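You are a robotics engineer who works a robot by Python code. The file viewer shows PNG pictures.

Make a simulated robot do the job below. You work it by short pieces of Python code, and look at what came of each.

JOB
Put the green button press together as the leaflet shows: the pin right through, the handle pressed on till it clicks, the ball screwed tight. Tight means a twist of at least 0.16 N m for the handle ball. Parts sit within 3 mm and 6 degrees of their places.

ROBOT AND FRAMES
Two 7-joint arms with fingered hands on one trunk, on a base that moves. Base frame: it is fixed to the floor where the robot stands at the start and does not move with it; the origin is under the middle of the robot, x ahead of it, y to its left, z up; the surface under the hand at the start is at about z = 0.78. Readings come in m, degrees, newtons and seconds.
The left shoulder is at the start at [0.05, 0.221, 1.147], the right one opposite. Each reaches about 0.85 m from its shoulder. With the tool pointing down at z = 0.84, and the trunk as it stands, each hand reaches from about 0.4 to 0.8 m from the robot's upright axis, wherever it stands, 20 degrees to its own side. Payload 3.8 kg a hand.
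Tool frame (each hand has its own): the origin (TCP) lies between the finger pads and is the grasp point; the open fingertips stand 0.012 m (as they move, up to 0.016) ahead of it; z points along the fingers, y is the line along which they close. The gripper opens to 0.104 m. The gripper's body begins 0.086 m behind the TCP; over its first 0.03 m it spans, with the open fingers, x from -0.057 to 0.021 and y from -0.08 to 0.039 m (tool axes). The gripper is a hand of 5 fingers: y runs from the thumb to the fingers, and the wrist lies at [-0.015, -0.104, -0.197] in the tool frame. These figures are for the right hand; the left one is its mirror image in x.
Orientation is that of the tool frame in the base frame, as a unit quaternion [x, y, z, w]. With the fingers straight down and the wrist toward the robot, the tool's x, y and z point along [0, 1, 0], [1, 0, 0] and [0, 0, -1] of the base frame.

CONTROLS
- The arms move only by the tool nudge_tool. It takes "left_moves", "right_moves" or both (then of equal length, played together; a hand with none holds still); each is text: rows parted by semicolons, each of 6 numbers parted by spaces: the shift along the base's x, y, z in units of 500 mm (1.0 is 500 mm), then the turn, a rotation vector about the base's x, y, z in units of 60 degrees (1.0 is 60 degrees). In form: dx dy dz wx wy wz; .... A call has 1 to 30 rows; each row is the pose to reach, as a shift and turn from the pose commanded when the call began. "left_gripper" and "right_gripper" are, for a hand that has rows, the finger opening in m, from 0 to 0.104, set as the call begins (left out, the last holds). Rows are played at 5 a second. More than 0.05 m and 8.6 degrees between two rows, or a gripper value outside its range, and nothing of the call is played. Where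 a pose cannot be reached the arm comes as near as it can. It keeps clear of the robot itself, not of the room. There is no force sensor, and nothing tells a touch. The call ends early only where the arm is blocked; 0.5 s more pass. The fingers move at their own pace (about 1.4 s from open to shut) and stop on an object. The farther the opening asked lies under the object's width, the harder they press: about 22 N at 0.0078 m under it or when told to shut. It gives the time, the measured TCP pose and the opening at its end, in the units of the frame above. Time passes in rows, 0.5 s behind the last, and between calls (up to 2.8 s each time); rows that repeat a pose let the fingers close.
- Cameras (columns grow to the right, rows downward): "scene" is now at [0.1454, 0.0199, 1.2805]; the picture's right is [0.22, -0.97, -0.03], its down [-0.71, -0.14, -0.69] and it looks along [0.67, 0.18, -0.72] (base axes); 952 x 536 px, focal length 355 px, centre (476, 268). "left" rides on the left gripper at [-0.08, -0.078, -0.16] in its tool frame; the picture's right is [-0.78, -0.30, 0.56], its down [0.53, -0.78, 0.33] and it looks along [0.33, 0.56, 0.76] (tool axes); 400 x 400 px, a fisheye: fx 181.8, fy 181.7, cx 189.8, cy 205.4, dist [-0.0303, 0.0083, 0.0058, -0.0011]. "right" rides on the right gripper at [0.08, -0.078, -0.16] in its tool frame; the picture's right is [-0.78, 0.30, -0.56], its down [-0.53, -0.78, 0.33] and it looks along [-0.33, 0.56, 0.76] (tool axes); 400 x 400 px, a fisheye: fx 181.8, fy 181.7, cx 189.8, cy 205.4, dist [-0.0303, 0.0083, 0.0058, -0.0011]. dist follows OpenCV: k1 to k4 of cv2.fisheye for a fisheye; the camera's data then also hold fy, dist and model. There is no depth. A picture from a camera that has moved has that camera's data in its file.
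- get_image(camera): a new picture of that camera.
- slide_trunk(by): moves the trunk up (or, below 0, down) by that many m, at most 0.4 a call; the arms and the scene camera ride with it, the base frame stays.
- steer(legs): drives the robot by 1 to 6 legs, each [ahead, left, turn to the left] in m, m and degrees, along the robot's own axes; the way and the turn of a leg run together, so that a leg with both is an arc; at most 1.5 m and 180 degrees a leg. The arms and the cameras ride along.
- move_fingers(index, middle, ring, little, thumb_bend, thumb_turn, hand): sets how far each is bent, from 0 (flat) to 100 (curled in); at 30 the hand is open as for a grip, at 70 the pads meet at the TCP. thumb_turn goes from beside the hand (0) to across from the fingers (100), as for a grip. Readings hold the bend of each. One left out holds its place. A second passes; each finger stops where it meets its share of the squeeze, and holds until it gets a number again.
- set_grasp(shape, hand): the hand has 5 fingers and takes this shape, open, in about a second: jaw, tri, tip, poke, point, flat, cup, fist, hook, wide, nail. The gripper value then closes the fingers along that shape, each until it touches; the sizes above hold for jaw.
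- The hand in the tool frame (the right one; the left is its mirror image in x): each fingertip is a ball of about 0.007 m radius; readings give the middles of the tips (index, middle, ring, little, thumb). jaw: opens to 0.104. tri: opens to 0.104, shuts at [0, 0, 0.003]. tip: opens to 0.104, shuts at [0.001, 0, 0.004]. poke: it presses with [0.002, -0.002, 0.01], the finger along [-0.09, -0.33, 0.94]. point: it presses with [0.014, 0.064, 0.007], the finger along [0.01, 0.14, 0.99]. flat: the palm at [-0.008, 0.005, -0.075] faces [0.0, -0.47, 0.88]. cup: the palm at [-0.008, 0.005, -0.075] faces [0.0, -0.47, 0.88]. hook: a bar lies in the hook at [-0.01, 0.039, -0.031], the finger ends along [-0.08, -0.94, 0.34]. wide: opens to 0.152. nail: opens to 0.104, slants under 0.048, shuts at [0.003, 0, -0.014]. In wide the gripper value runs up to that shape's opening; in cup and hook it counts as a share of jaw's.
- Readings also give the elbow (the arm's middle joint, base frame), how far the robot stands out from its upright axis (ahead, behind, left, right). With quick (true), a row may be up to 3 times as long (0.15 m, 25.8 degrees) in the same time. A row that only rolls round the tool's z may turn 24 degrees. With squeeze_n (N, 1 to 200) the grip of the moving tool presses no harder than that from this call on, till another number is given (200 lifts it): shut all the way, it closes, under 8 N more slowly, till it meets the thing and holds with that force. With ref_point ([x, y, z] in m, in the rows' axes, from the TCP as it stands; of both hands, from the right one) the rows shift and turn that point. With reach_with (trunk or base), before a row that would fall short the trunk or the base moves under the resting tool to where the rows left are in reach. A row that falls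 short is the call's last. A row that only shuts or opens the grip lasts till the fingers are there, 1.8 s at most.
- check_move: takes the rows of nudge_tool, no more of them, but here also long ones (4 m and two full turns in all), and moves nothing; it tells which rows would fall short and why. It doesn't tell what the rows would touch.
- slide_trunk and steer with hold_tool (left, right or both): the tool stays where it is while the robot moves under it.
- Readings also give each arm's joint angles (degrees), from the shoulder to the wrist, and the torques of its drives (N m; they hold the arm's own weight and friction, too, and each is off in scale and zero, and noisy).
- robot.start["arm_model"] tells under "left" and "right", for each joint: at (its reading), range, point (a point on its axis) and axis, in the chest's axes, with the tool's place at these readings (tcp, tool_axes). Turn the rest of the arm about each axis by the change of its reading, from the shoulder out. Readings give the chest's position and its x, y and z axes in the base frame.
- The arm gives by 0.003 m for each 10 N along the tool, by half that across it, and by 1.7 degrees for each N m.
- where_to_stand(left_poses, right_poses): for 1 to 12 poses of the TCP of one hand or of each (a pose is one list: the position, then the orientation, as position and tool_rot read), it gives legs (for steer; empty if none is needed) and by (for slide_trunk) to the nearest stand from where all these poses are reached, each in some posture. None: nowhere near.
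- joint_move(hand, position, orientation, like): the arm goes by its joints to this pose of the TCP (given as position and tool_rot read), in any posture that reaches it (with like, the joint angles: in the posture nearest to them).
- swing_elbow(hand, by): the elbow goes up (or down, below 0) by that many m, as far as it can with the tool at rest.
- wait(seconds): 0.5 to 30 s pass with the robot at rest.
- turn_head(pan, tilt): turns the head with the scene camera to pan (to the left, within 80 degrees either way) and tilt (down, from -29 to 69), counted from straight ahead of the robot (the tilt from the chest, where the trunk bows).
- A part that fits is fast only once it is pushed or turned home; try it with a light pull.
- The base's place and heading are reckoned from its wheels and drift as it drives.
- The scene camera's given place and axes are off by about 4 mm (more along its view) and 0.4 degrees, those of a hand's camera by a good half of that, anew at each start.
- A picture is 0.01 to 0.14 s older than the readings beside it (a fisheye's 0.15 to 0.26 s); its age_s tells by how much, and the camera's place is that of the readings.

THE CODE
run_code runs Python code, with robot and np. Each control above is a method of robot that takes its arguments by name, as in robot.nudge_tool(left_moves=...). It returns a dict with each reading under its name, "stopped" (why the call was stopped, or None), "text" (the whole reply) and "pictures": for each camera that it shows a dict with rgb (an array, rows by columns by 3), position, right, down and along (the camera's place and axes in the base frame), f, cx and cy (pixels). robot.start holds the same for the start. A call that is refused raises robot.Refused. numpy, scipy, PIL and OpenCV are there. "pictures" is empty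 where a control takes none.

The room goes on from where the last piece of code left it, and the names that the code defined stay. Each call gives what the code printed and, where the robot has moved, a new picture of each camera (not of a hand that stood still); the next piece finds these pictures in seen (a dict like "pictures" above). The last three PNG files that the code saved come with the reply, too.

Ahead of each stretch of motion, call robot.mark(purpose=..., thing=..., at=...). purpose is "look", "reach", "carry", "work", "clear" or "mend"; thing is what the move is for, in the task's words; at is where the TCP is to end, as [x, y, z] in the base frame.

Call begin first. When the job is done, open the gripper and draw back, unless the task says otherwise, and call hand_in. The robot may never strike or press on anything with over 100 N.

Request:
begin()

```text
The code runs in /workdir/runs/start0.
time_s: 0.0
left_position: [0.4601, 0.3461, 1.1244]
left_tool_rot: [0.707, 0.707, 0.0, -0.001]
left_gripper_width: 0.1036
left_shape: jaw
left_bend: [30.0, 30.0, 30.0, 30.0, 30.0, 97.0]
left_fingertips: [[-0.0059, 0.0583, 0.0035], [0.0106, 0.0588, 0.004], [0.0282, 0.0593, -0.0002], [0.0435, 0.0575, -0.019], [0.0001, -0.0582, 0.0025]]
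left_joint angles: [54.7, 53.0, 0.4, 116.5, 60.0, -114.8, 22.9]
left_joint torques: [13.29, 7.31, 4.68, 0.31, -0.26, 0.89, -0.04]
left_elbow: [0.196, 0.4535, 1.0492]
right_position: [0.4444, -0.1113, 1.1863]
right_tool_rot: [0.708, 0.707, 0.0, 0.0]
right_gripper_width: 0.1037
right_shape: jaw
right_bend: [30.0, 30.0, 30.0, 30.0, 30.0, 97.0]
right_fingertips: [[0.0055, 0.0585, 0.0024], [-0.011, 0.0587, 0.0042], [-0.0277, 0.0591, 0.0002], [-0.0429, 0.057, -0.0192], [-0.0003, -0.0586, 0.0022]]
right_joint angles: [102.4, 38.2, -50.8, 114.6, 72.5, -115.2, 63.6]
right_joint torques: [12.93, -0.05, 7.15, -0.65, -0.63, 0.47, -0.02]
right_elbow: [0.2925, -0.3845, 1.1827]
trunk travel left (down, up): [-0.225, 0.231]
robot x, y, heading: [-0.0021, 0.0015, 0.0]
stands out: [0.536, 0.333, 0.532, 0.459]
chest position: [0.0108, 0.0001, 1.1525]
chest axes: [[0.99, 0.0, -0.1411], [0.0, 1.0, -0.0001], [0.1411, 0.0001, 0.99]]
head pan, tilt: [13.1, 38.4]
at 0 s; pictures: scene, right, left
```

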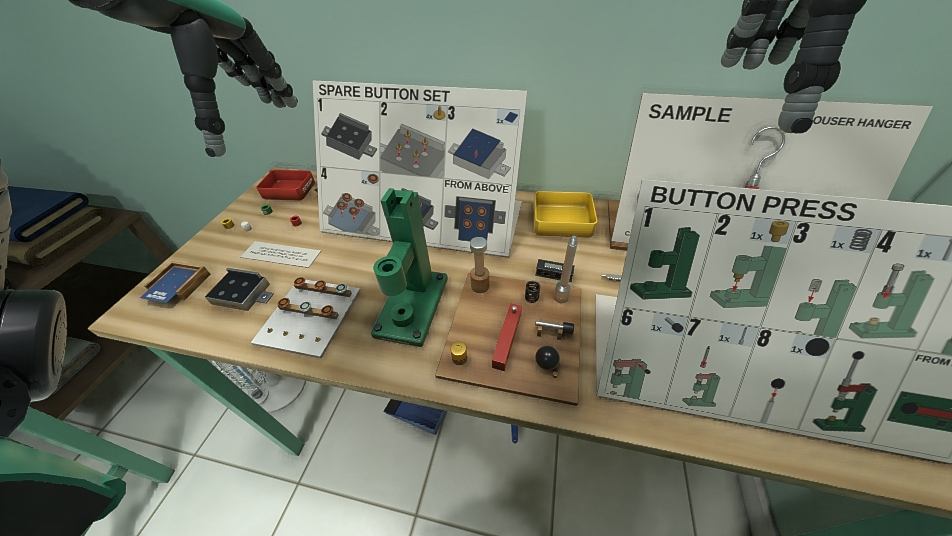

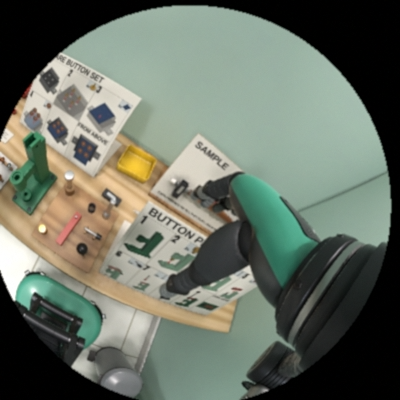

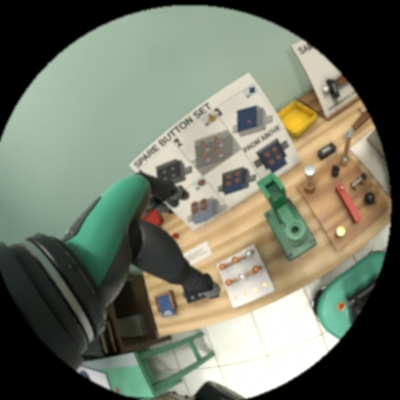

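```python
from PIL import Image
import os, json, cv2
print(os.getcwd(), os.listdir('.'))
print(robot.start.keys())
s=robot.start['pictures']['scene']
print({k:v for k,v in s.items() if k!='rgb'})
print({k:v for k,v in robot.start['pictures']['left'].items() if k!='rgb'})
print(robot.start['arm_model'])
def crop(p,box,scale,name):
    im=Image.fromarray(p['rgb'] if isinstance(p,dict) else p).crop(box)
    im=im.resize((int(im.width*scale),int(im.height*scale)),Image.LANCZOS)
    im.save(name); return im
crop(s,(590,170,952,470),4,'a.png')
crop(s,(350,170,620,420),5,'b.png')
```

```text
/workdir/runs/start0 ['now.json', '.link', '.new', '.mark', '.shown', 'printed.txt', 'pics']
dict_keys(['stopped', 'text', 'time_s', 'left_position', 'left_tool_rot', 'left_gripper_width', 'left_shape', 'left_bend', 'left_fingertips', 'left_joint angles', 'left_joint torques', 'left_elbow', 'right_position', 'right_tool_rot', 'right_gripper_width', 'right_shape', 'right_bend', 'right_fingertips', 'right_joint angles', 'right_joint torques', 'right_elbow', 'trunk travel left (down, up)', 'robot x, y, heading', 'stands out', 'chest position', 'chest axes', 'head pan, tilt', 'pictures', 'arm_model'])
{'position': array([0.1454, 0.0199, 1.2805]), 'right': array([ 0.2246, -0.9739, -0.032 ]), 'down': array([-0.7089, -0.1408, -0.6911]), 'along': array([ 0.6686,  0.1779, -0.7221]), 'f': 354.8, 'cx': 476.0, 'cy': 268.0, 'age_s': 0.105}
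{'position': array([0.3815, 0.2645, 1.2848]), 'right': array([-0.2945, -0.7758, -0.558 ]), 'down': array([-0.7783,  0.5337, -0.331 ]), 'along': array([ 0.5546,  0.3367, -0.761 ]), 'f': 181.8, 'cx': 189.8, 'cy': 205.4, 'fy': 181.7, 'dist': array([-0.0303,  0.0083,  0.0058, -0.0011]), 'model': 'fisheye', 'age_s': 0.222}
{'left': {'at': [54.72, 53.01, 0.41, 116.53, 60.02, -114.81, 22.88], 'range': [[-66.0, 170.0], [-23.0, 147.0], [-147.0, 147.0], [2.0, 144.0], [-164.0, 164.0], [-115.0, 115.0], [-172.0, 172.0]], 'point': [[0.0397, 0.152, 0.0002], [0.0397, 0.221, 0.0002], [0.0827, 0.291, -0.0302], [0.2001, 0.4544, -0.077], [0.2514, 0.4385, 0.0179], [0.3167, 0.3598, 0.2161], [0.3557, 0.3598, 0.1773]], 'axis': [[0.0, -1.0, -0.0001], [0.5774, 0.0, 0.8165], [-0.4913, -0.7987, 0.3474], [0.6562, -0.6017, -0.4553], [-0.2929, 0.353, -0.8886], [-0.2744, -0.9213, -0.2755], [-0.7085, 0.0, 0.7057]], 'slides': [False, False, False, False, False, False, False], 'tcp': [0.448, 0.3448, 0.0356], 'tool_axes': [[0.0001, 1.0, 0.0001], [0.99, -0.0001, 0.1411], [0.1411, 0.0001, -0.99]]}, 'right': {'at': [102.42, 38.21, -50.78, 114.56, 72.51, -115.17, 63.62], 'range': [[-66.0, 170.0], [-23.0, 147.0], [-147.0, 147.0], [2.0, 144.0], [-164.0, 164.0], [-115.0, 115.0], [-172.0, 172.0]], 'point': [[0.0397, -0.1521, 0.0002], [0.0397, -0.2212, 0.0002], [0.1069, -0.2754, 0.015], [0.2736, -0.3838, 0.0709], [0.2965, -0.3078, 0.1458], [0.2926, -0.127, 0.2763], [0.3316, -0.127, 0.2375]], 'axis': [[0.0, -1.0, -0.0001], [0.2154, 0.0001, -0.9765], [0.7674, -0.6185, 0.1692], [-0.5488, -0.4969, 0.6722], [-0.0172, 0.8107, 0.5852], [0.6322, -0.4446, 0.6345], [0.7084, 0.0, -0.7058]], 'slides': [False, False, False, False, False, False, False], 'tcp': [0.4239, -0.112, 0.0957], 'tool_axes': [[0.0002, 1.0, 0.0002], [0.99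, -0.0002, 0.1409], [0.1409, 0.0001, -0.99]]}}
at 0 s; pictures: a.png, b.png
```

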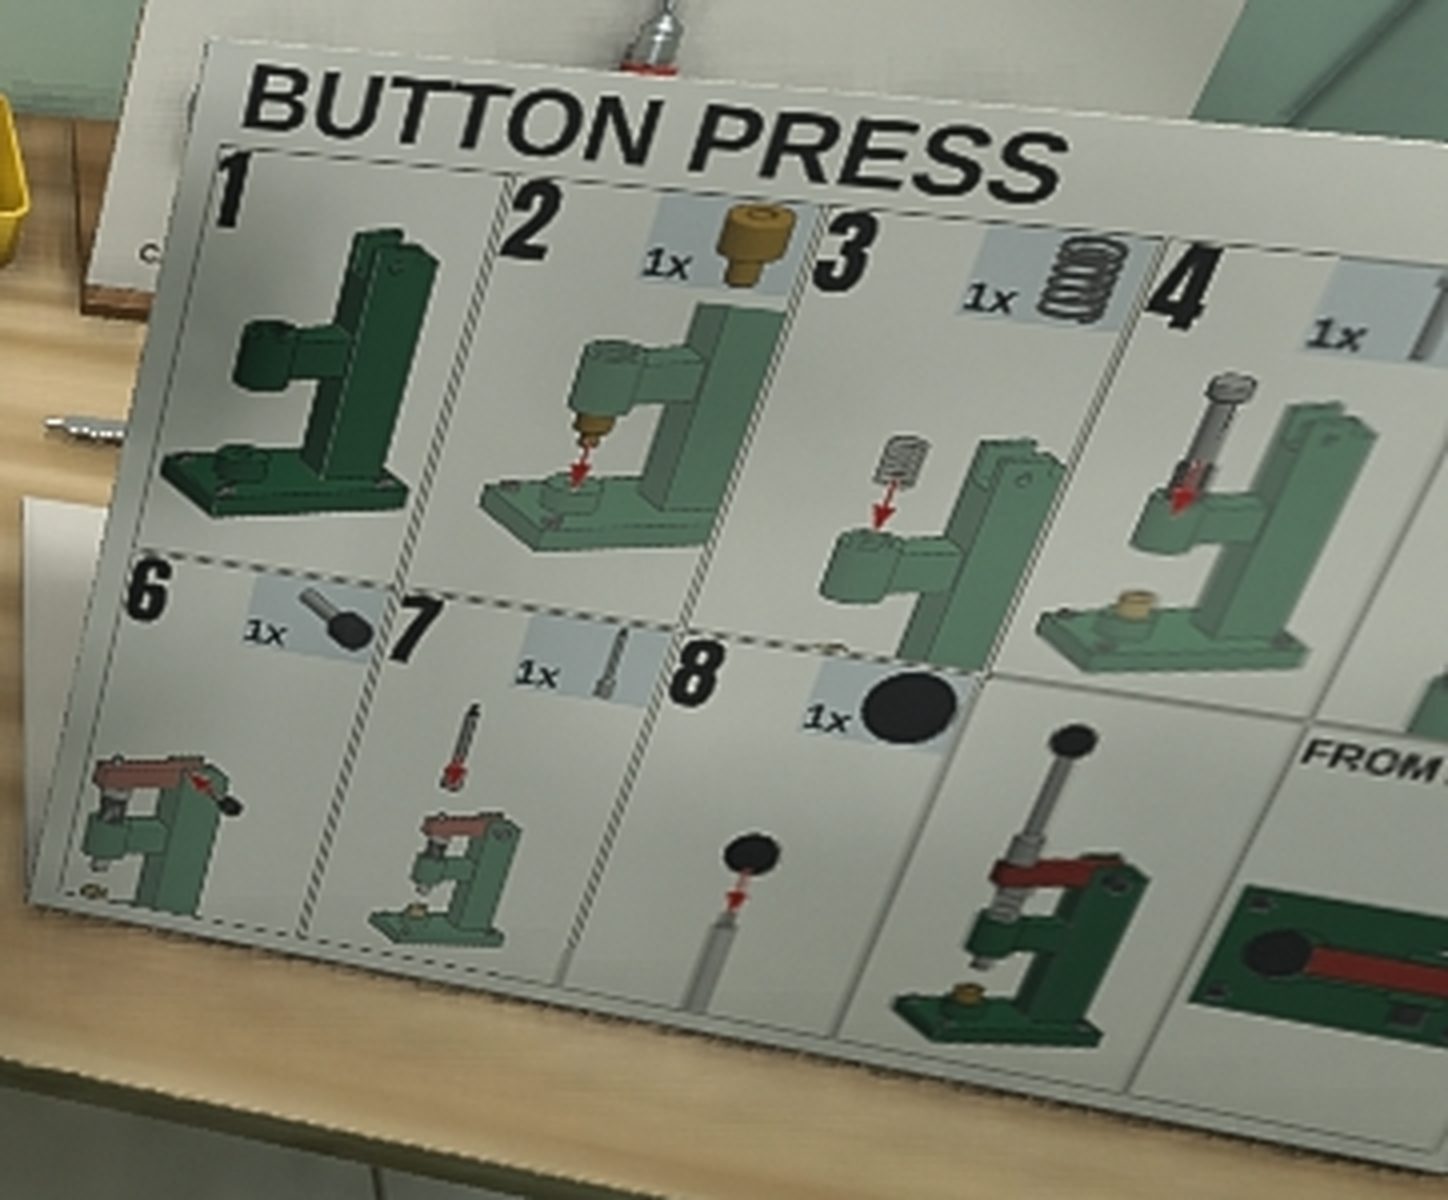

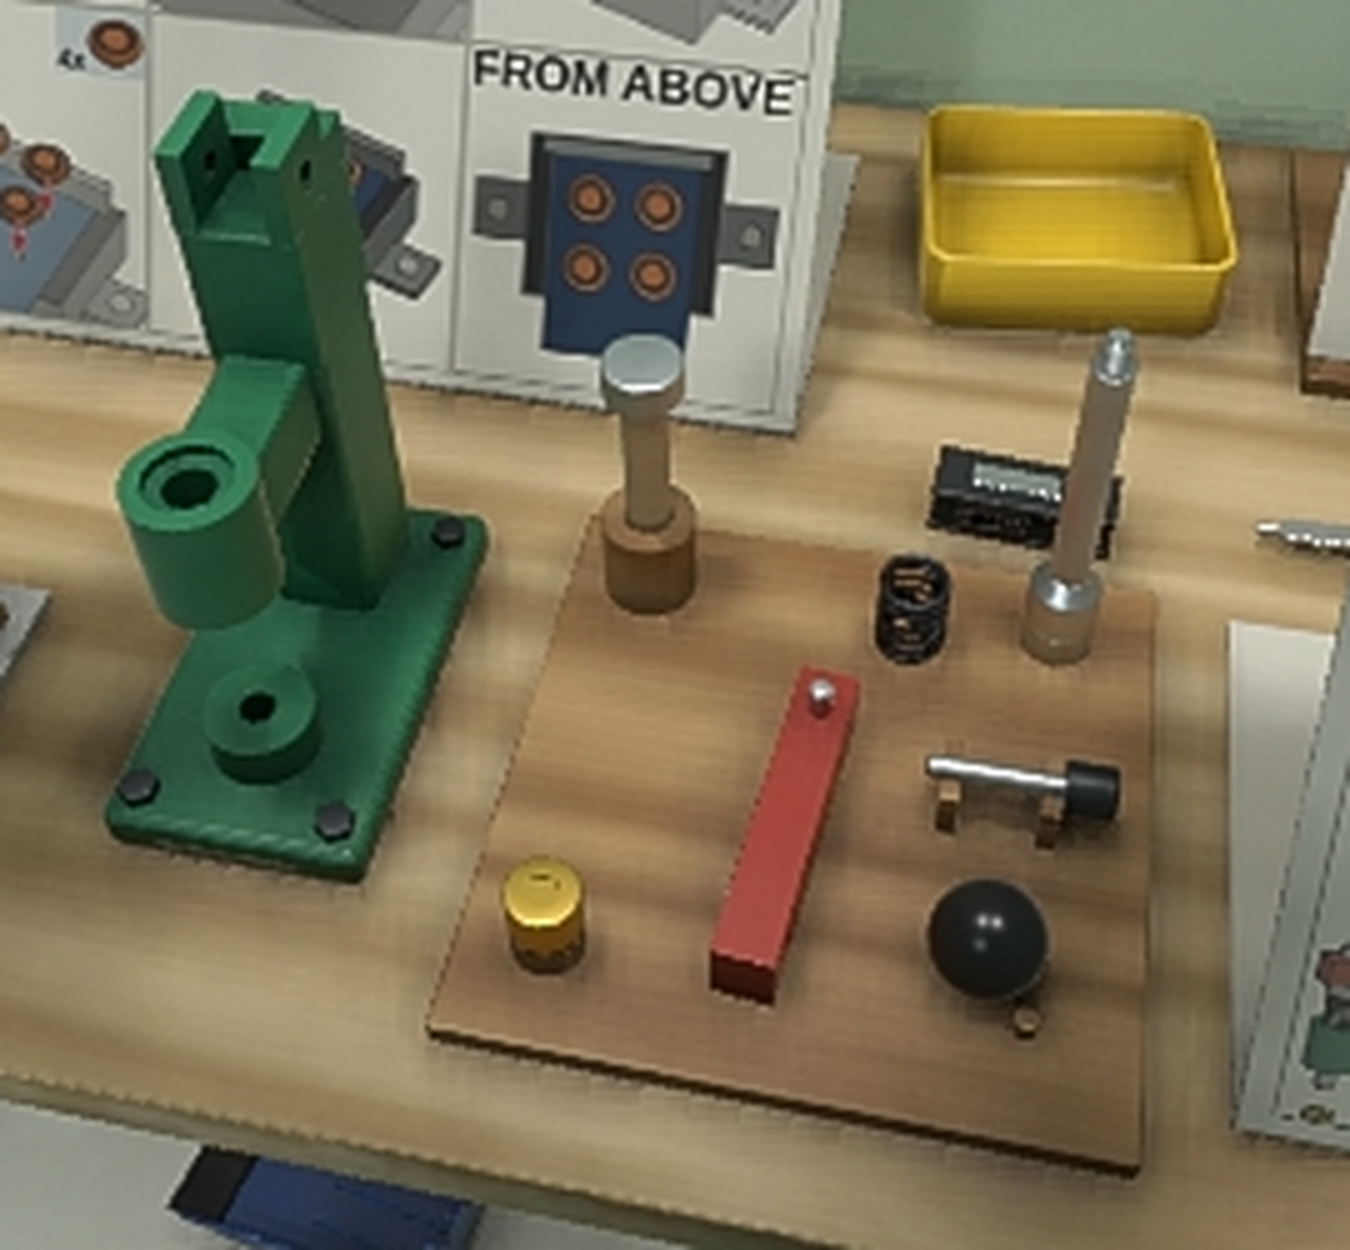

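```python
robot.mark(purpose="look", thing="button press leaflet", at=[0.4444,-0.1113,1.1863])
r=robot.turn_head(pan=-20, tilt=38)
print(r['text'])
s1=r['pictures']['scene'] if 'scene' in r['pictures'] else robot.get_image(camera='scene')['pictures']['scene']
print({k:v for k,v in s1.items() if k!='rgb'})
```

```text
time_s: 1.4
left_position: [0.4601, 0.3461, 1.1244]
left_tool_rot: [0.707, 0.707, 0.0, -0.001]
left_gripper_width: 0.1036
left_shape: jaw
left_bend: [30.0, 30.0, 30.0, 30.0, 30.0, 97.0]
left_fingertips: [[-0.0059, 0.0583, 0.0035], [0.0106, 0.0588, 0.004], [0.0282, 0.0593, -0.0002], [0.0435, 0.0575, -0.019], [0.0001, -0.0582, 0.0025]]
left_joint angles: [54.7, 53.0, 0.4, 116.5, 60.0, -114.8, 22.9]
left_joint torques: [13.27, 7.35, 4.74, 0.26, -0.26, 0.9, -0.04]
left_elbow: [0.196, 0.4535, 1.0492]
right_position: [0.4444, -0.1113, 1.1864]
right_tool_rot: [0.708, 0.707, 0.0, 0.0]
right_gripper_width: 0.1037
right_shape: jaw
right_bend: [30.0, 30.0, 30.0, 30.0, 30.0, 97.0]
right_fingertips: [[0.0055, 0.0585, 0.0024], [-0.011, 0.0587, 0.0042], [-0.0277, 0.0591, 0.0002], [-0.0429, 0.057, -0.0192], [-0.0003, -0.0586, 0.0022]]
right_joint angles: [102.4, 38.2, -50.8, 114.6, 72.5, -115.2, 63.6]
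right_joint torques: [13.3, 0.0, 7.51, -0.53, -0.57, 0.47, 0.01]
right_elbow: [0.2925, -0.3845, 1.1827]
trunk travel left (down, up): [-0.225, 0.231]
robot x, y, heading: [-0.0021, 0.0015, 0.0]
stands out: [0.536, 0.333, 0.532, 0.459]
chest position: [0.0108, 0.0001, 1.1525]
chest axes: [[0.99, 0.0, -0.141], [0.0, 1.0, -0.0001], [0.141, 0.0001, 0.99]]
head pan, tilt: [-19.9, 38.0]
{'position': array([ 0.1427, -0.0297,  1.2815]), 'right': array([-0.3375, -0.9401,  0.0481]), 'down': array([-0.6836,  0.2096, -0.6991]), 'along': array([ 0.6471, -0.2689, -0.7134]), 'f': 354.8, 'cx': 476.0, 'cy': 268.0, 'age_s': 0.089}
at 1 s; pictures: scene
```

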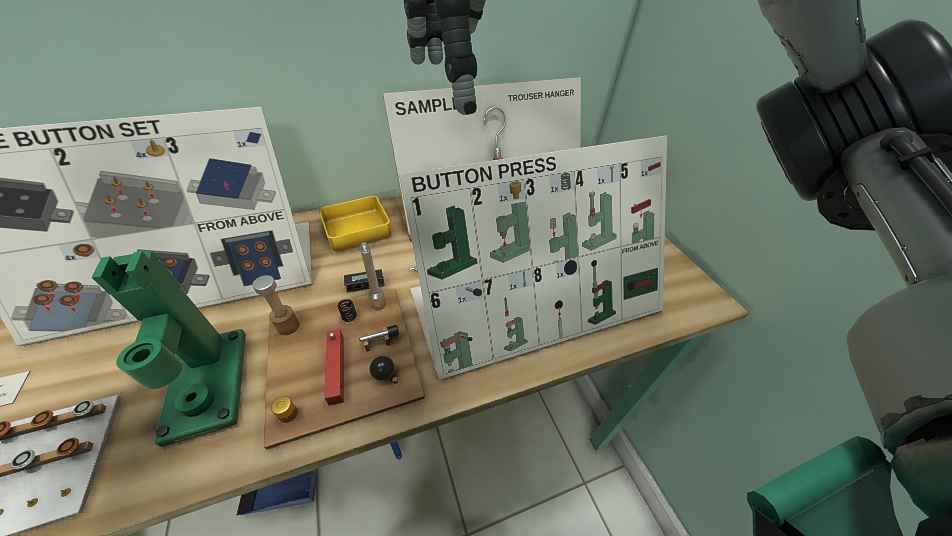

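```python
s0=s
s1=seen['scene']
crop(s1,(540,140,680,340),8,'a.png')
crop(s1,(80,230,440,460),4.5,'b.png')
crop(s1,(400,170,580,390),7,'c.png')
```

```text
at 1 s; pictures: a.png, b.png, c.png
```

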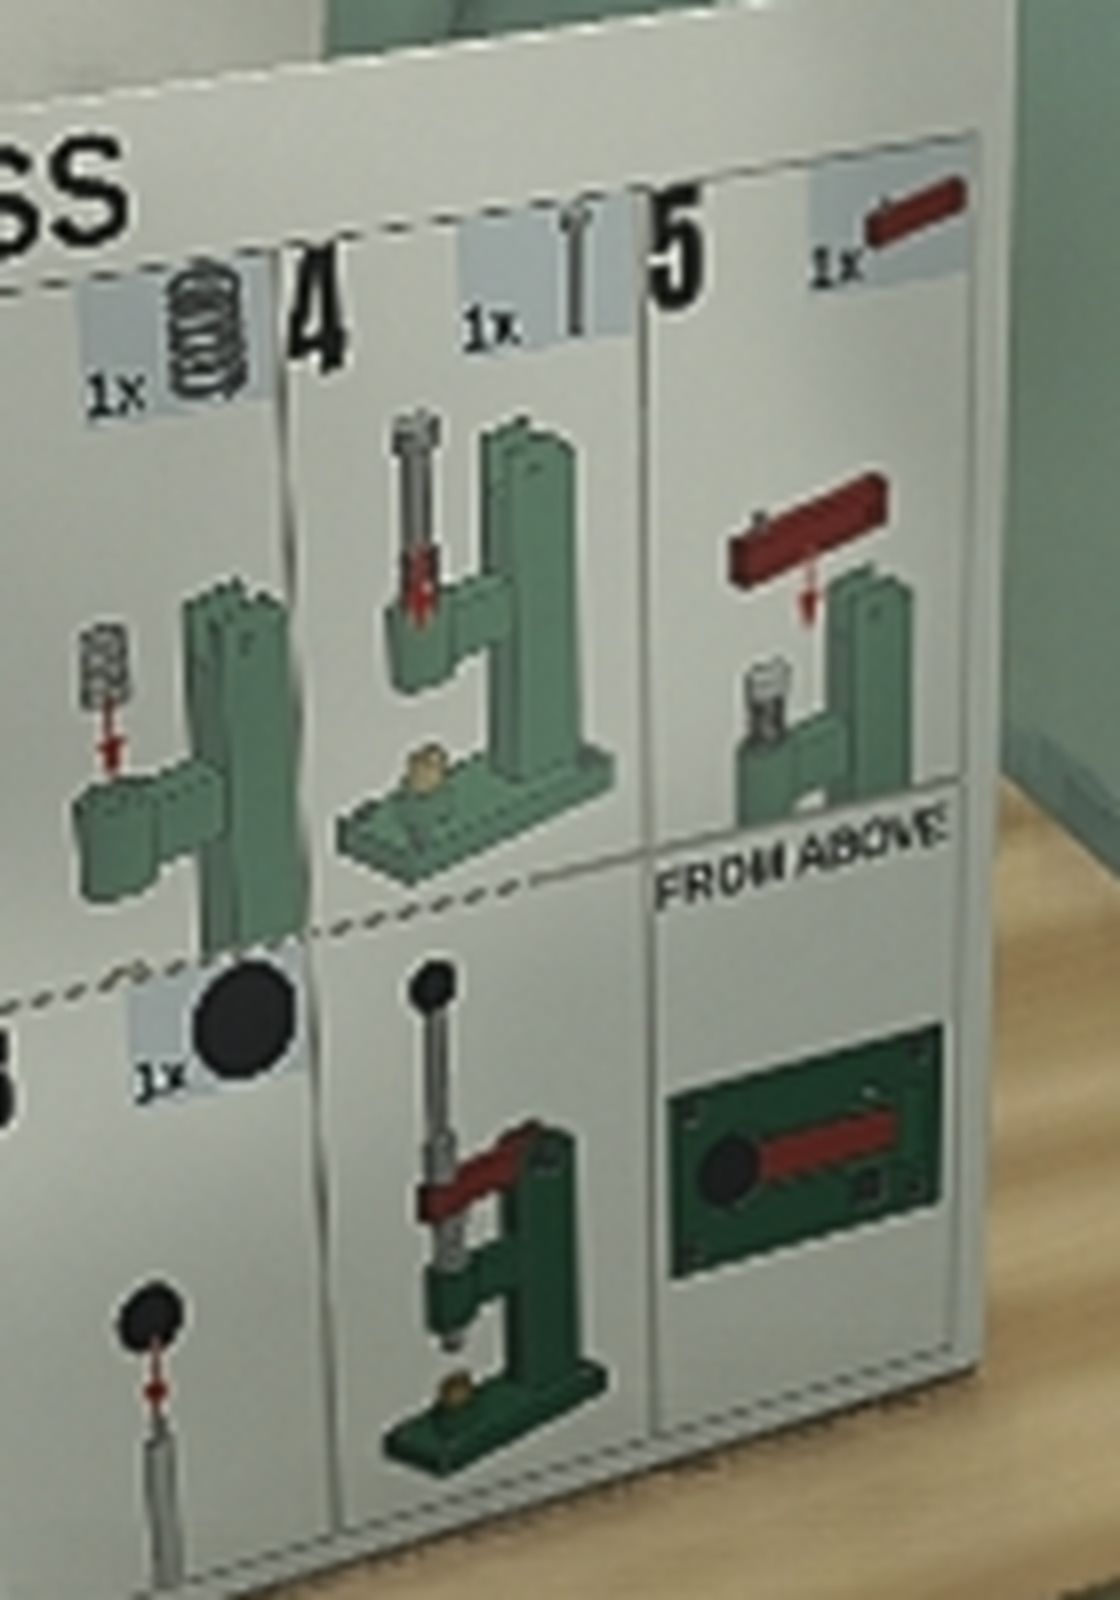

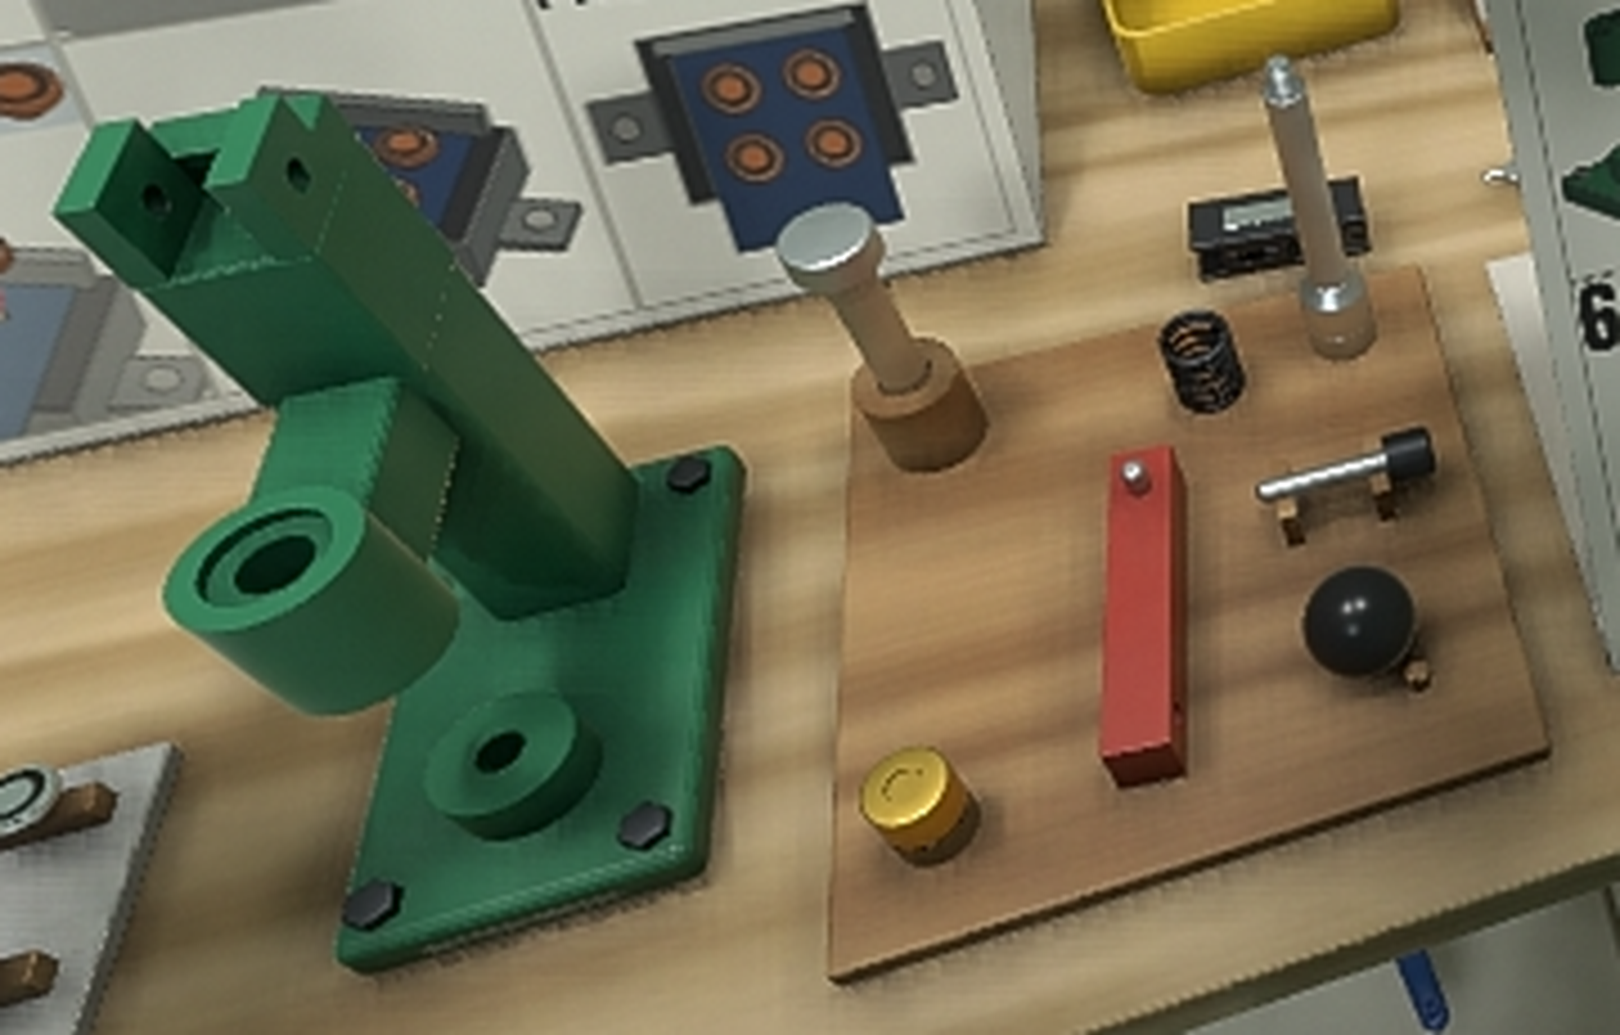

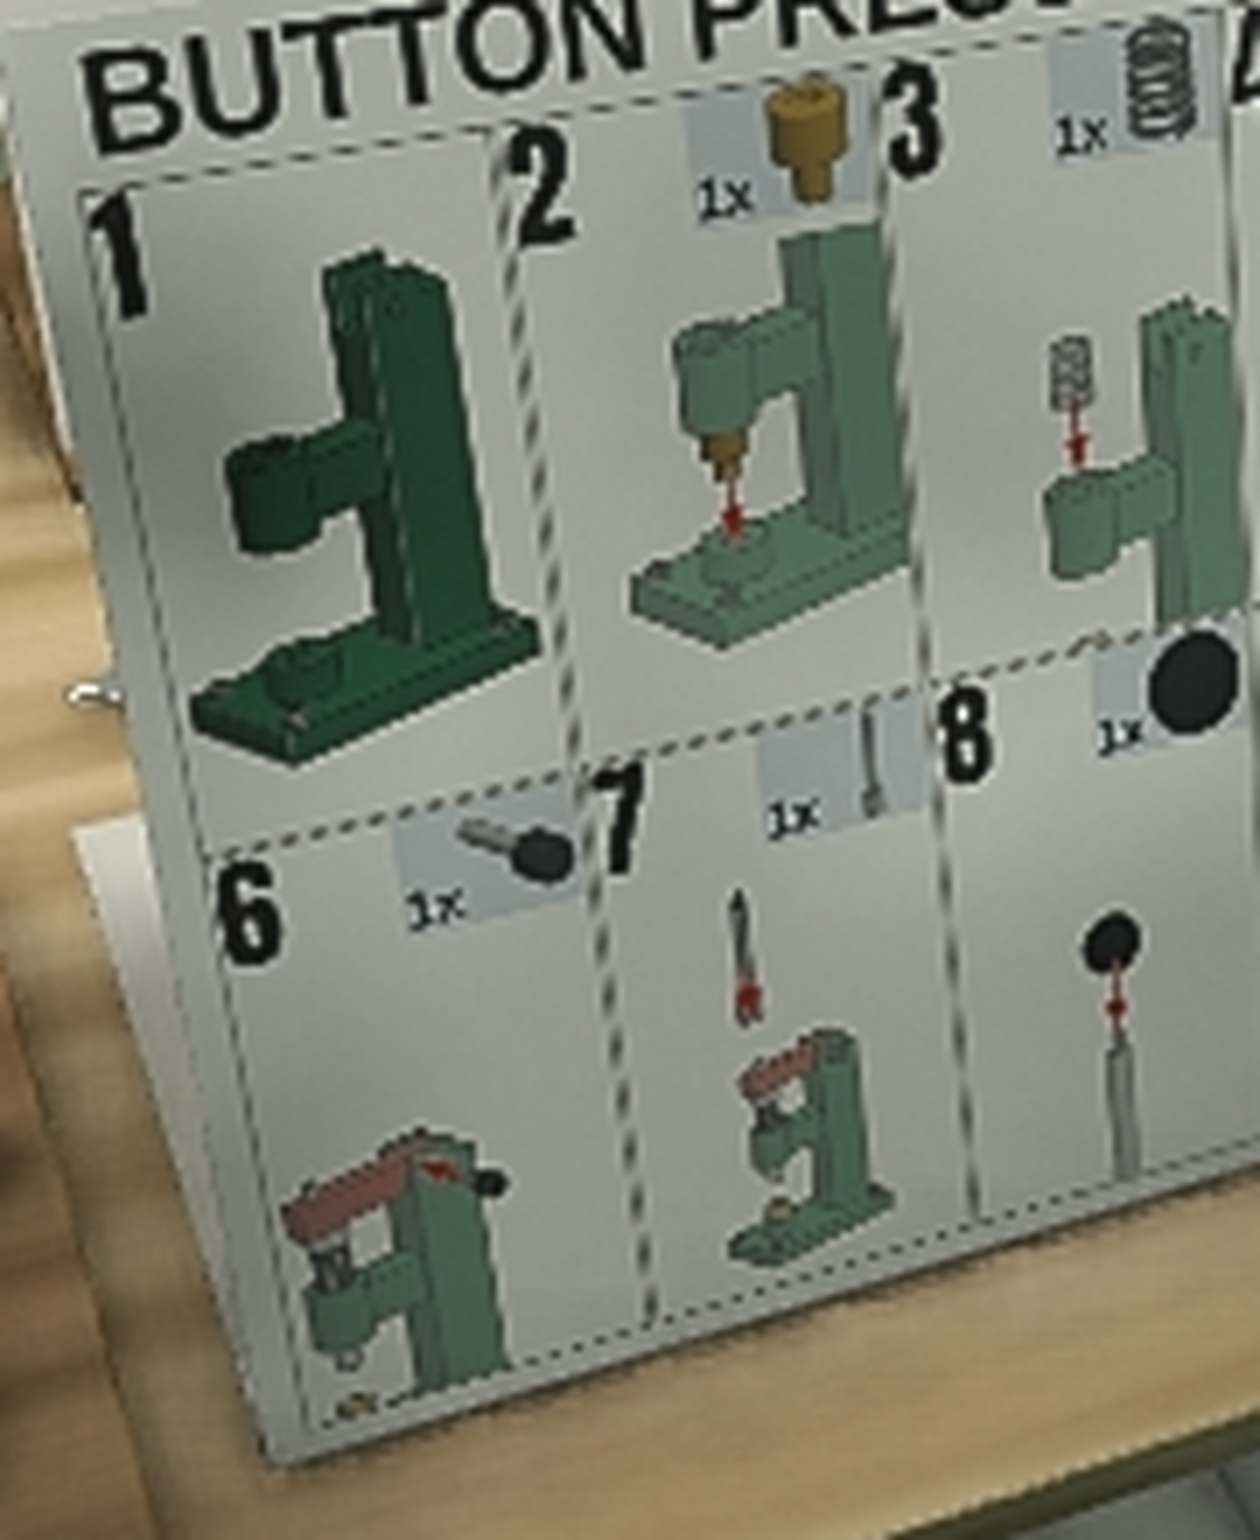

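```python
lib = r'''
import numpy as np, cv2
from PIL import Image, ImageDraw
from scipy.spatial.transform import Rotation as Rot
from scipy.optimize import least_squares
np.set_printoptions(precision=4, suppress=True, linewidth=160)
def camR(p):
    M=np.array([p['right'],p['down'],p['along']],float)
    U,_,Vt=np.linalg.svd(M); return U@Vt
def proj(p,P):
    P=np.asarray(P,float); Q=(P-np.asarray(p['position']))@camR(p).T
    if p.get('model')=='fisheye':
        r=np.hypot(Q[...,0],Q[...,1]); th=np.arctan2(r,Q[...,2]); k=p['dist']
        td=th*(1+k[0]*th**2+k[1]*th**4+k[2]*th**6+k[3]*th**8); s=td/np.maximum(r,1e-12)
        return np.stack([p['cx']+p['f']*Q[...,0]*s,p['cy']+p['fy']*Q[...,1]*s],-1)
    return np.stack([p['cx']+p['f']*Q[...,0]/Q[...,2],p['cy']+p['f']*Q[...,1]/Q[...,2]],-1)
def ray(p,u,v):
    if p.get('model')=='fisheye':
        x=(u-p['cx'])/p['f']; y=(v-p['cy'])/p['fy']; td=np.hypot(x,y); k=p['dist']; th=td
        for i in range(20): th=td/(1+k[0]*th**2+k[1]*th**4+k[2]*th**6+k[3]*th**8)
        d=np.array([x/td*np.sin(th),y/td*np.sin(th),np.cos(th)])
    else:
        d=np.array([(u-p['cx'])/p['f'],(v-p['cy'])/p['f'],1.]); d/=np.linalg.norm(d)
    return np.asarray(p['position'],float), camR(p).T@d
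def onz(p,u,v,z):
    o,d=ray(p,u,v); return o+d*(z-o[2])/d[2]
def tri(obs):
    A=np.zeros((3,3)); b=np.zeros(3)
    for p,u,v in obs:
        o,d=ray(p,u,v); M=np.eye(3)-np.outer(d,d); A+=M; b+=M@o
    X=np.linalg.solve(A,b)
    return X,[np.round(proj(p,X)-[u,v],1) for p,u,v in obs]
def crop(p,box,scale,name=None,lines=None,pts=None,grid=0,gamma=1.0):
    a=p['rgb'] if isinstance(p,dict) else p
    if gamma!=1.0: a=255*(np.clip(a,0,255)/255.)**gamma
    im=Image.fromarray(np.clip(a,0,255).astype(np.uint8)).crop(box)
    im=im.resize((int(im.width*scale),int(im.height*scale)),Image.BICUBIC)
    d=ImageDraw.Draw(im)
    T=lambda uv:((uv[0]-box[0])*scale,(uv[1]-box[1])*scale)
    if grid:
        for u in range((box[0]//grid+1)*grid,box[2],grid):
            d.line([T((u,box[1])),(T((u,0))[0],8)],fill=(255,255,0)); d.text((T((u,0))[0]+2,8),str(u),fill=(255,255,0))
        for v in range((box[1]//grid+1)*grid,box[3],grid):
            d.line([T((box[0],v)),(8,T((0,v))[1])],fill=(255,255,0)); d.text((10,T((0,v))[1]-5),str(v),fill=(255,255,0))
    for L in (lines or []):
        col=(255,0,255)
        if isinstance(L,tuple): L,col=L
        uv=proj(p,L); d.line([T(x) for x in uv],fill=col,width=1)
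    for P in (pts or []):
        x,y=T(proj(p,P)); d.line([x-5,y,x+5,y],fill=(0,255,255)); d.line([x,y-5,x,y+5],fill=(0,255,255))
    if name: im.save(name)
    return im
def side(ims,name):
    W=sum(i.width for i in ims); H=max(i.height for i in ims); o=Image.new('RGB',(W,H)); x=0
    for i in ims: o.paste(i,(x,0)); x+=i.width
    o.save(name); return o
def circ(c,r,ax=(0,0,1),n=48):
    ax=np.array(ax,float); ax/=np.linalg.norm(ax)
    a=np.cross(ax,[1,0,0] if abs(ax[0])<.9 else [0,1,0]); a/=np.linalg.norm(a); b=np.cross(ax,a)
    t=np.linspace(0,2*np.pi,n+1)[:,None]
    return np.asarray(c,float)+r*(np.cos(t)*a+np.sin(t)*b)
'''
open('lib.py','w').write(lib); exec(lib)
def avg(cam,n=6):
    ps=[robot.get_image(camera=cam)['pictures'][cam] for i in range(n)]
    p=dict(ps[-1]); p['rgb']=np.mean([q['rgb'].astype(float) for q in ps],0); return p
S1=avg('scene',6); L0=avg('left',6); R0=avg('right',6)
def c0(x,y): return (350+x/5,170+y/5)
def c1(x,y): return (80+x/4.5,230+y/4.5)
for n,a,b in [('die',(543,890),(905,793)),('boss hole',(258,708),(500,752)),('guide',(188,478),(265,557)),('ramtop',(643,362),(828,237)),('ball',(988,938),(1360,621)),('handle top',(1118,340),(1279,68)),('stud',(821,692),(1133,472)),('boltFL',(139,786),(372,902)),('boltFR',(335,820),(644,824)),('boltBR',(449,530),(688,472)),('pinhole',(306,171),(296,174)),('trayFL',(428,1027),(830,975)),('trayFR',(1140,1165),(1549,745)),('pin tip',(930,765),(1262,492))]:
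    print(n,tri([(s0,*c0(*a)),(S1,*c1(*b))]))
crop(L0,(240,140,400,280),8,'a.png',grid=10)
crop(R0,(0,120,140,280),8,'b.png',grid=10)
```

```text
die (array([0.4055, 0.122 , 0.8171]), [array([-0.2,  1.8]), array([-0.5, -2. ])])
boss hole (array([0.4569, 0.2333, 0.8115]), [array([-0.1,  0.8]), array([-0.2, -1. ])])
guide (array([0.454 , 0.2313, 0.9237]), [array([-0.1,  1. ]), array([-0.3, -1.3])])
ramtop (array([0.5668, 0.1258, 0.8853]), [array([-0.1,  1. ]), array([-0.4, -1.1])])
ball (array([ 0.431 , -0.0092,  0.7951]), [array([-0.1,  1.1]), array([-0.3, -1.1])])
handle top (array([ 0.5705, -0.0223,  0.9169]), [array([-0.1,  1. ]), array([-0.3, -1. ])])
stud (array([0.4973, 0.0528, 0.8158]), [array([-0.1,  0.8]), array([-0.2, -0.9])])
boltFL (array([0.4305, 0.2684, 0.7941]), [array([-0.2,  0.8]), array([-0.1, -1. ])])
boltFR (array([0.43  , 0.1994, 0.796 ]), [array([-0.2,  0.9]), array([-0.2, -1.1])])
boltBR (array([0.5609, 0.2012, 0.7937]), [array([-0.1,  0.8]), array([-0.2, -0.9])])
pinhole (array([0.5296, 0.2142, 0.9774]), [array([-0. ,  1.1]), array([-0.5, -1.3])])
trayFL (array([0.3751, 0.1526, 0.78  ]), [array([-0.2,  0.9]), array([-0.1, -1. ])])
trayFR (array([ 0.3787, -0.059 ,  0.7762]), [array([-0.1,  1.2]), array([-0.3, -1.1])])
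pin tip (array([0.4911, 0.0149, 0.7948]), [array([-0.1,  0.8]), array([-0.2, -0.8])])
at 1 s; pictures: a.png, b.png
```

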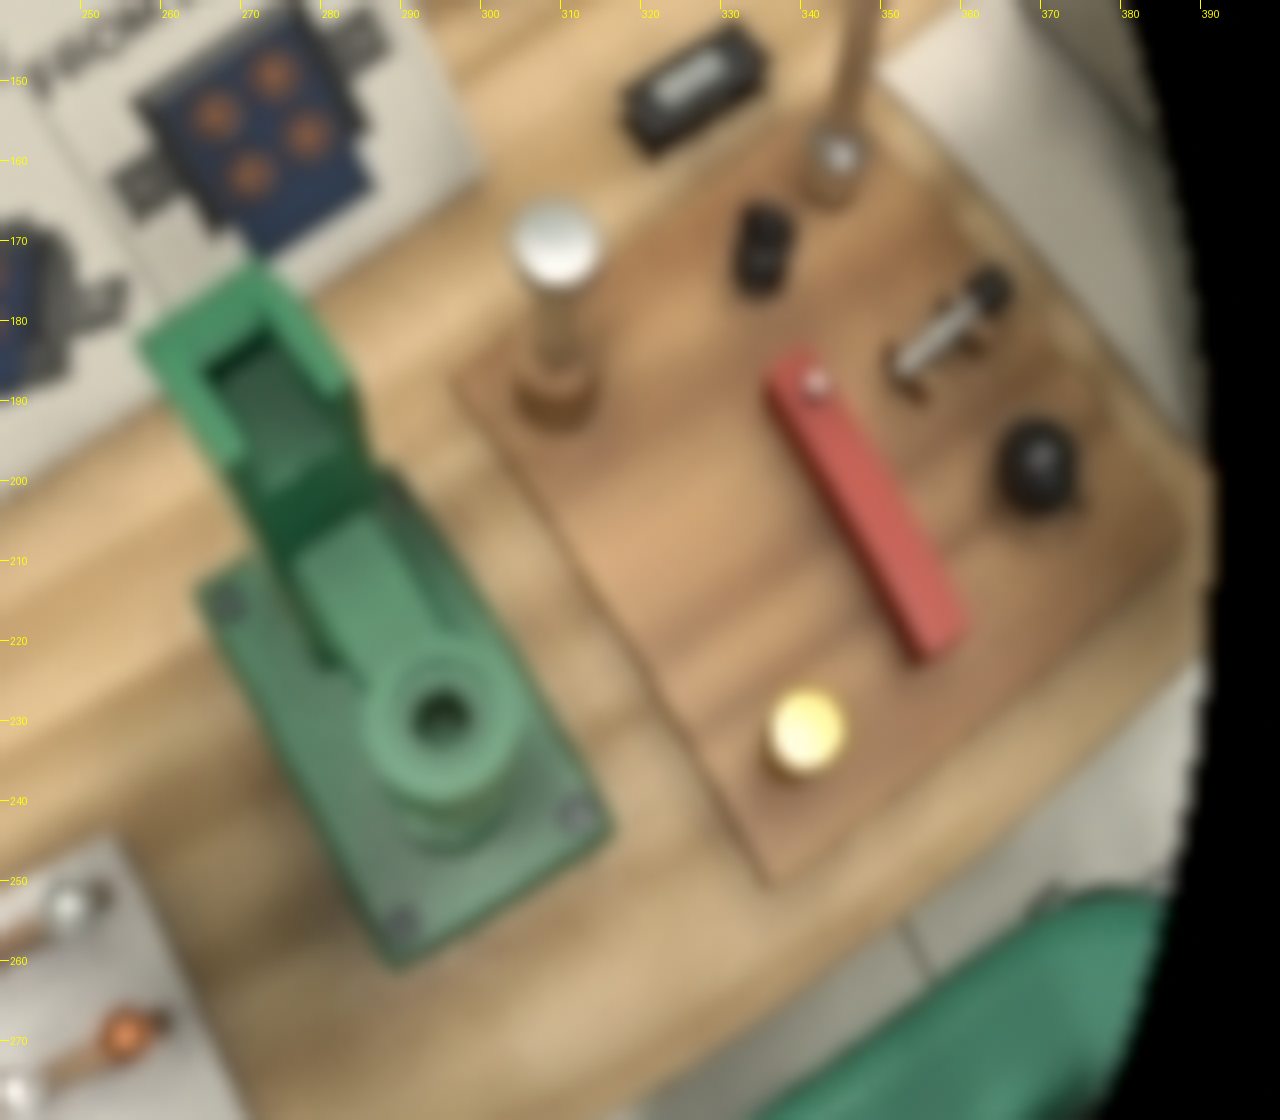

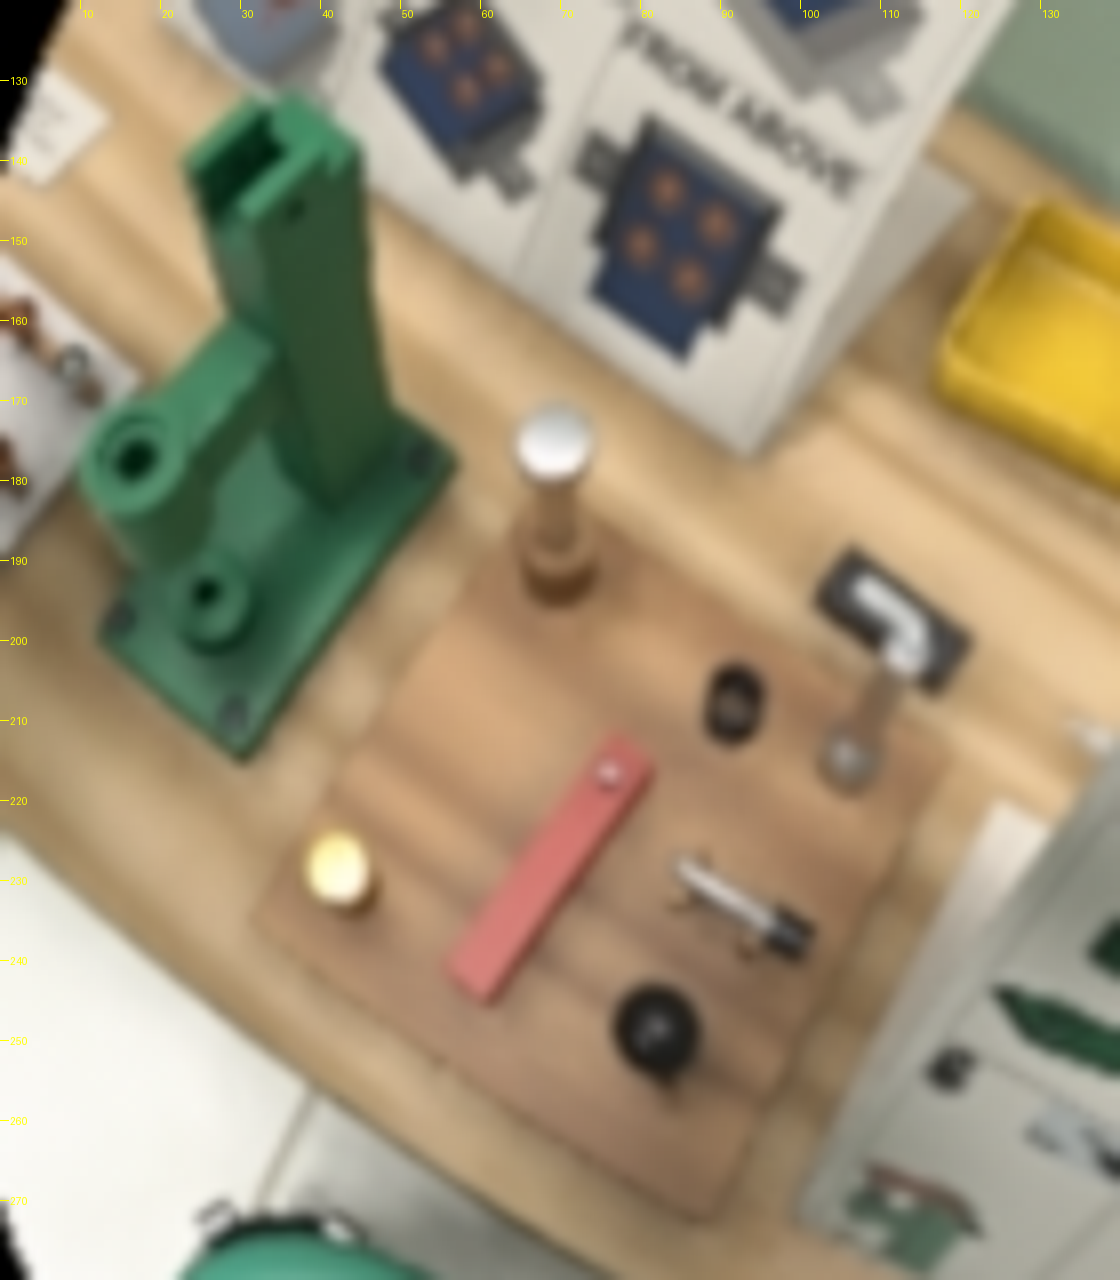

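```python
cl=lambda x,y:(240+x/8,140+y/8)
cr=lambda x,y:(0+x/8,120+y/8)
PICS={'s0':s0,'S1':S1,'L0':L0,'R0':R0}
CAM={'s0':'scene','S1':'scene','L0':'left','R0':'right'}
OBS={
 'die':{'s0':c0(543,890),'S1':c1(905,793),'L0':cl(808,729),'R0':cr(338,868)},
 'boss':{'s0':c0(258,708),'S1':c1(500,752),'R0':cr(207,592)},
 'guide':{'s0':c0(186,478),'S1':c1(265,557),'L0':cl(444,716),'R0':cr(131,452)},
 'ramtop':{'s0':c0(643,362),'S1':c1(828,237),'L0':cl(556,243),'R0':cr(555,441)},
 'ball':{'s0':c0(988,938),'S1':c1(1360,621),'L0':cl(1038,468),'R0':cr(657,1030)},
 'htop':{'s0':c0(1118,340),'S1':c1(1279,68),'R0':cr(908,645)},
 'stud':{'s0':c0(821,692),'S1':c1(1133,472),'L0':cl(817,381),'R0':cr(609,773)},
 'boltFL':{'s0':c0(139,786),'S1':c1(372,902),'L0':cl(402,921),'R0':cr(119,620)},
 'boltFR':{'s0':c0(335,820),'S1':c1(644,824),'L0':cl(576,812),'R0':cr(235,714)},
 'boltBR':{'s0':c0(449,530),'S1':c1(688,472),'R0':cr(421,460)},
 'pinhole':{'s0':c0(306,171),'S1':c1(296,174),'R0':cr(295,207)},
 'trayFL':{'s0':c0(428,1027),'S1':c1(830,975),'L0':cl(770,888),'R0':cr(250,917)},
 'trayFR':{'s0':c0(1140,1165),'S1':c1(1549,745),'R0':cr(710,1222)},
 'pintip':{'s0':c0(932,765),'S1':c1(1264,492),'L0':cl(900,375),'R0':cr(682,866)},
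 'pinhead':{'s0':c0(1093,790),'S1':c1(1409,452),'L0':cl(988,290),'R0':cr(790,935)},
 'spring':{'s0':c0(913,608),'S1':c1(1203,362),'L0':cl(764,250),'R0':cr(734,703)},
}
lib2=r'''
def corr(p,c):
    """c: 3 rot (rad) and 3 shift (m), in the camera's own axes"""
    q=dict(p); R=camR(p); q['position']=np.asarray(p['position'])+R.T@c[3:6]
    R2=Rot.from_rotvec(c[:3]).as_matrix()@R
    q['right'],q['down'],q['along']=R2; return q
'''
exec(lib2); open('lib.py','a').write(lib2)
def bundle():
    names=list(OBS); X0=np.array([tri([(PICS[k],*uv) for k,uv in OBS[n].items()])[0] for n in names])
    cams=['scene','left','right']
    sig={'scene':np.array([.007]*3+[.003,.003,.005]),'left':np.array([.004]*3+[.002,.002,.003]),'right':np.array([.004]*3+[.002,.002,.003])}
    def f(x):
        C={c:x[6*i:6*i+6] for i,c in enumerate(cams)}; X=x[18:].reshape(-1,3)
        PP={k:corr(p,C[CAM[k]]) for k,p in PICS.items()}
        r=[C[c]/sig[c] for c in cams]
        for n,P in zip(names,X):
            for k,uv in OBS[n].items(): r.append((proj(PP[k],P)-uv)/0.35)
        return np.concatenate(r)
    o=least_squares(f,np.r_[np.zeros(18),X0.ravel()],loss='soft_l1',x_scale=1e-3)
    return {c:o.x[6*i:6*i+6] for i,c in enumerate(cams)},dict(zip(names,o.x[18:].reshape(-1,3))),o
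C,X,o=bundle()
print(C); 
for n in X: print(n,X[n],{k:np.round(proj(corr(PICS[k],C[CAM[k]]),X[n])-uv,1).tolist() for k,uv in OBS[n].items()})
```

```text
{'scene': array([-0.0003,  0.0001, -0.0061, -0.0027,  0.0014, -0.0021]), 'left': array([0.0019, 0.0015, 0.0017, 0.    , 0.0004, 0.0001]), 'right': array([ 0.0012,  0.0007, -0.004 ,  0.0006, -0.0001, -0.0003])}
die [0.4031 0.1247 0.8209] {'s0': [-0.2, 0.5], 'S1': [0.0, -1.3], 'L0': [-0.0, 0.1], 'R0': [-0.1, 0.1]}
boss [0.4533 0.2346 0.8173] {'s0': [-0.1, -0.1], 'S1': [0.1, 0.1], 'R0': [-0.1, -0.0]}
guide [0.4533 0.2346 0.9251] {'s0': [0.0, 0.1], 'S1': [-0.1, -0.1], 'L0': [-0.0, 0.1], 'R0': [0.2, 0.1]}
ramtop [0.5539 0.1249 0.8971] {'s0': [0.1, 0.4], 'S1': [-0.3, 0.0], 'L0': [0.1, -0.3], 'R0': [0.2, -0.1]}
ball [ 0.4219 -0.0057  0.808 ] {'s0': [0.0, 0.0], 'S1': [-0.1, -0.0], 'L0': [-0.1, -0.1], 'R0': [-0.1, 0.1]}
htop [ 0.5491 -0.0191  0.9341] {'s0': [0.4, 0.2], 'S1': [-0.4, 0.0], 'R0': [0.0, -0.1]}
stud [0.4895 0.0548 0.8251] {'s0': [-0.0, -0.2], 'S1': [0.1, 0.0], 'L0': [-0.0, 0.4], 'R0': [0.0, 0.0]}
boltFL [0.4261 0.2683 0.8023] {'s0': [0.1, -0.2], 'S1': [0.1, 0.1], 'L0': [0.1, 0.3], 'R0': [0.0, -0.5]}
boltFR [0.4265 0.2012 0.8016] {'s0': [-0.1, -0.1], 'S1': [0.2, 0.0], 'L0': [0.1, 0.0], 'R0': [-0.2, -0.2]}
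boltBR [0.5514 0.1998 0.8052] {'s0': [0.1, -0.0], 'S1': [-0.0, 0.1], 'R0': [-0.1, -0.1]}
pinhole [0.5279 0.2163 0.9794] {'s0': [-0.2, 0.2], 'S1': [0.0, -0.3], 'R0': [0.1, 0.1]}
trayFL [0.3697 0.1535 0.7906] {'s0': [-0.0, -0.2], 'S1': [-0.0, 0.3], 'L0': [-0.0, -0.3], 'R0': [0.2, 0.2]}
trayFR [ 0.3712 -0.054   0.7882] {'s0': [-0.0, -0.0], 'S1': [0.0, 0.0], 'R0': [0.0, 0.0]}
pintip [0.4789 0.0168 0.8097] {'s0': [0.1, 0.0], 'S1': [-0.0, 0.2], 'L0': [0.0, -0.9], 'R0': [-0.4, -0.2]}
pinhead [ 0.4789 -0.0329  0.811 ] {'s0': [-0.1, -0.3], 'S1': [0.1, 0.1], 'L0': [0.0, 0.2], 'R0': [0.1, 0.1]}
spring [0.543  0.0303 0.809 ] {'s0': [-0.0, 0.1], 'S1': [-0.0, -0.2], 'L0': [-0.1, 0.1], 'R0': [0.0, 0.3]}
at 1 s; pictures: none, as the robot has not moved
```

```python
import time
S1c=corr(S1,C['scene']); s0c=corr(s0,C['scene'])
def box_lines(lo,hi):
    x0,y0,z0=lo; x1,y1,z1=hi
    L=[np.array([[x0,y0,z],[x1,y0,z],[x1,y1,z],[x0,y1,z],[x0,y0,z]]) for z in (z0,z1)]
    L+=[np.array([[x,y,z0],[x,y,z1]]) for x in (x0,x1) for y in (y0,y1)]
    return L
ax,ay=0.4533,0.2346
L=[circ((ax,ay,.9251),.021),circ((ax,ay,.9251),.014),circ((ax,ay,.922),.008),circ((ax,ay,.878),.021),circ((ax,ay,.8173),.019),circ((ax,ay,.8173),.0055),circ((ax,ay,.80),.019)]
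L+=box_lines((.511,ay-.0185,.80),(.551,ay+.0185,.992))
L+=box_lines((.414,ay-.045,.783),(.566,ay+.045,.80))
crop(S1c,(85,240,255,455),6,'a.png',lines=L,grid=10)
L=[circ((.4031,.1247,.8209),.012),circ((.4031,.1247,.803),.012),circ((.4031,.1247,.789),.012),
 circ((.5539,.1249,.8971),.013),circ((.5539,.1249,.887),.013),circ((.5539,.1249,.82),.016),circ((.5539,.1249,.789),.016),
 circ((.543,.0303,.789),.0125),circ((.543,.0303,.825),.0125),
 circ((.549,-.0191,.789),.012),circ((.549,-.0191,.815),.012),circ((.549,-.0191,.925),.007)]
crop(S1c,(245,235,425,435),6.5,'b.png',lines=L,grid=10)
```

```text
at 1 s; pictures: a.png, b.png
```

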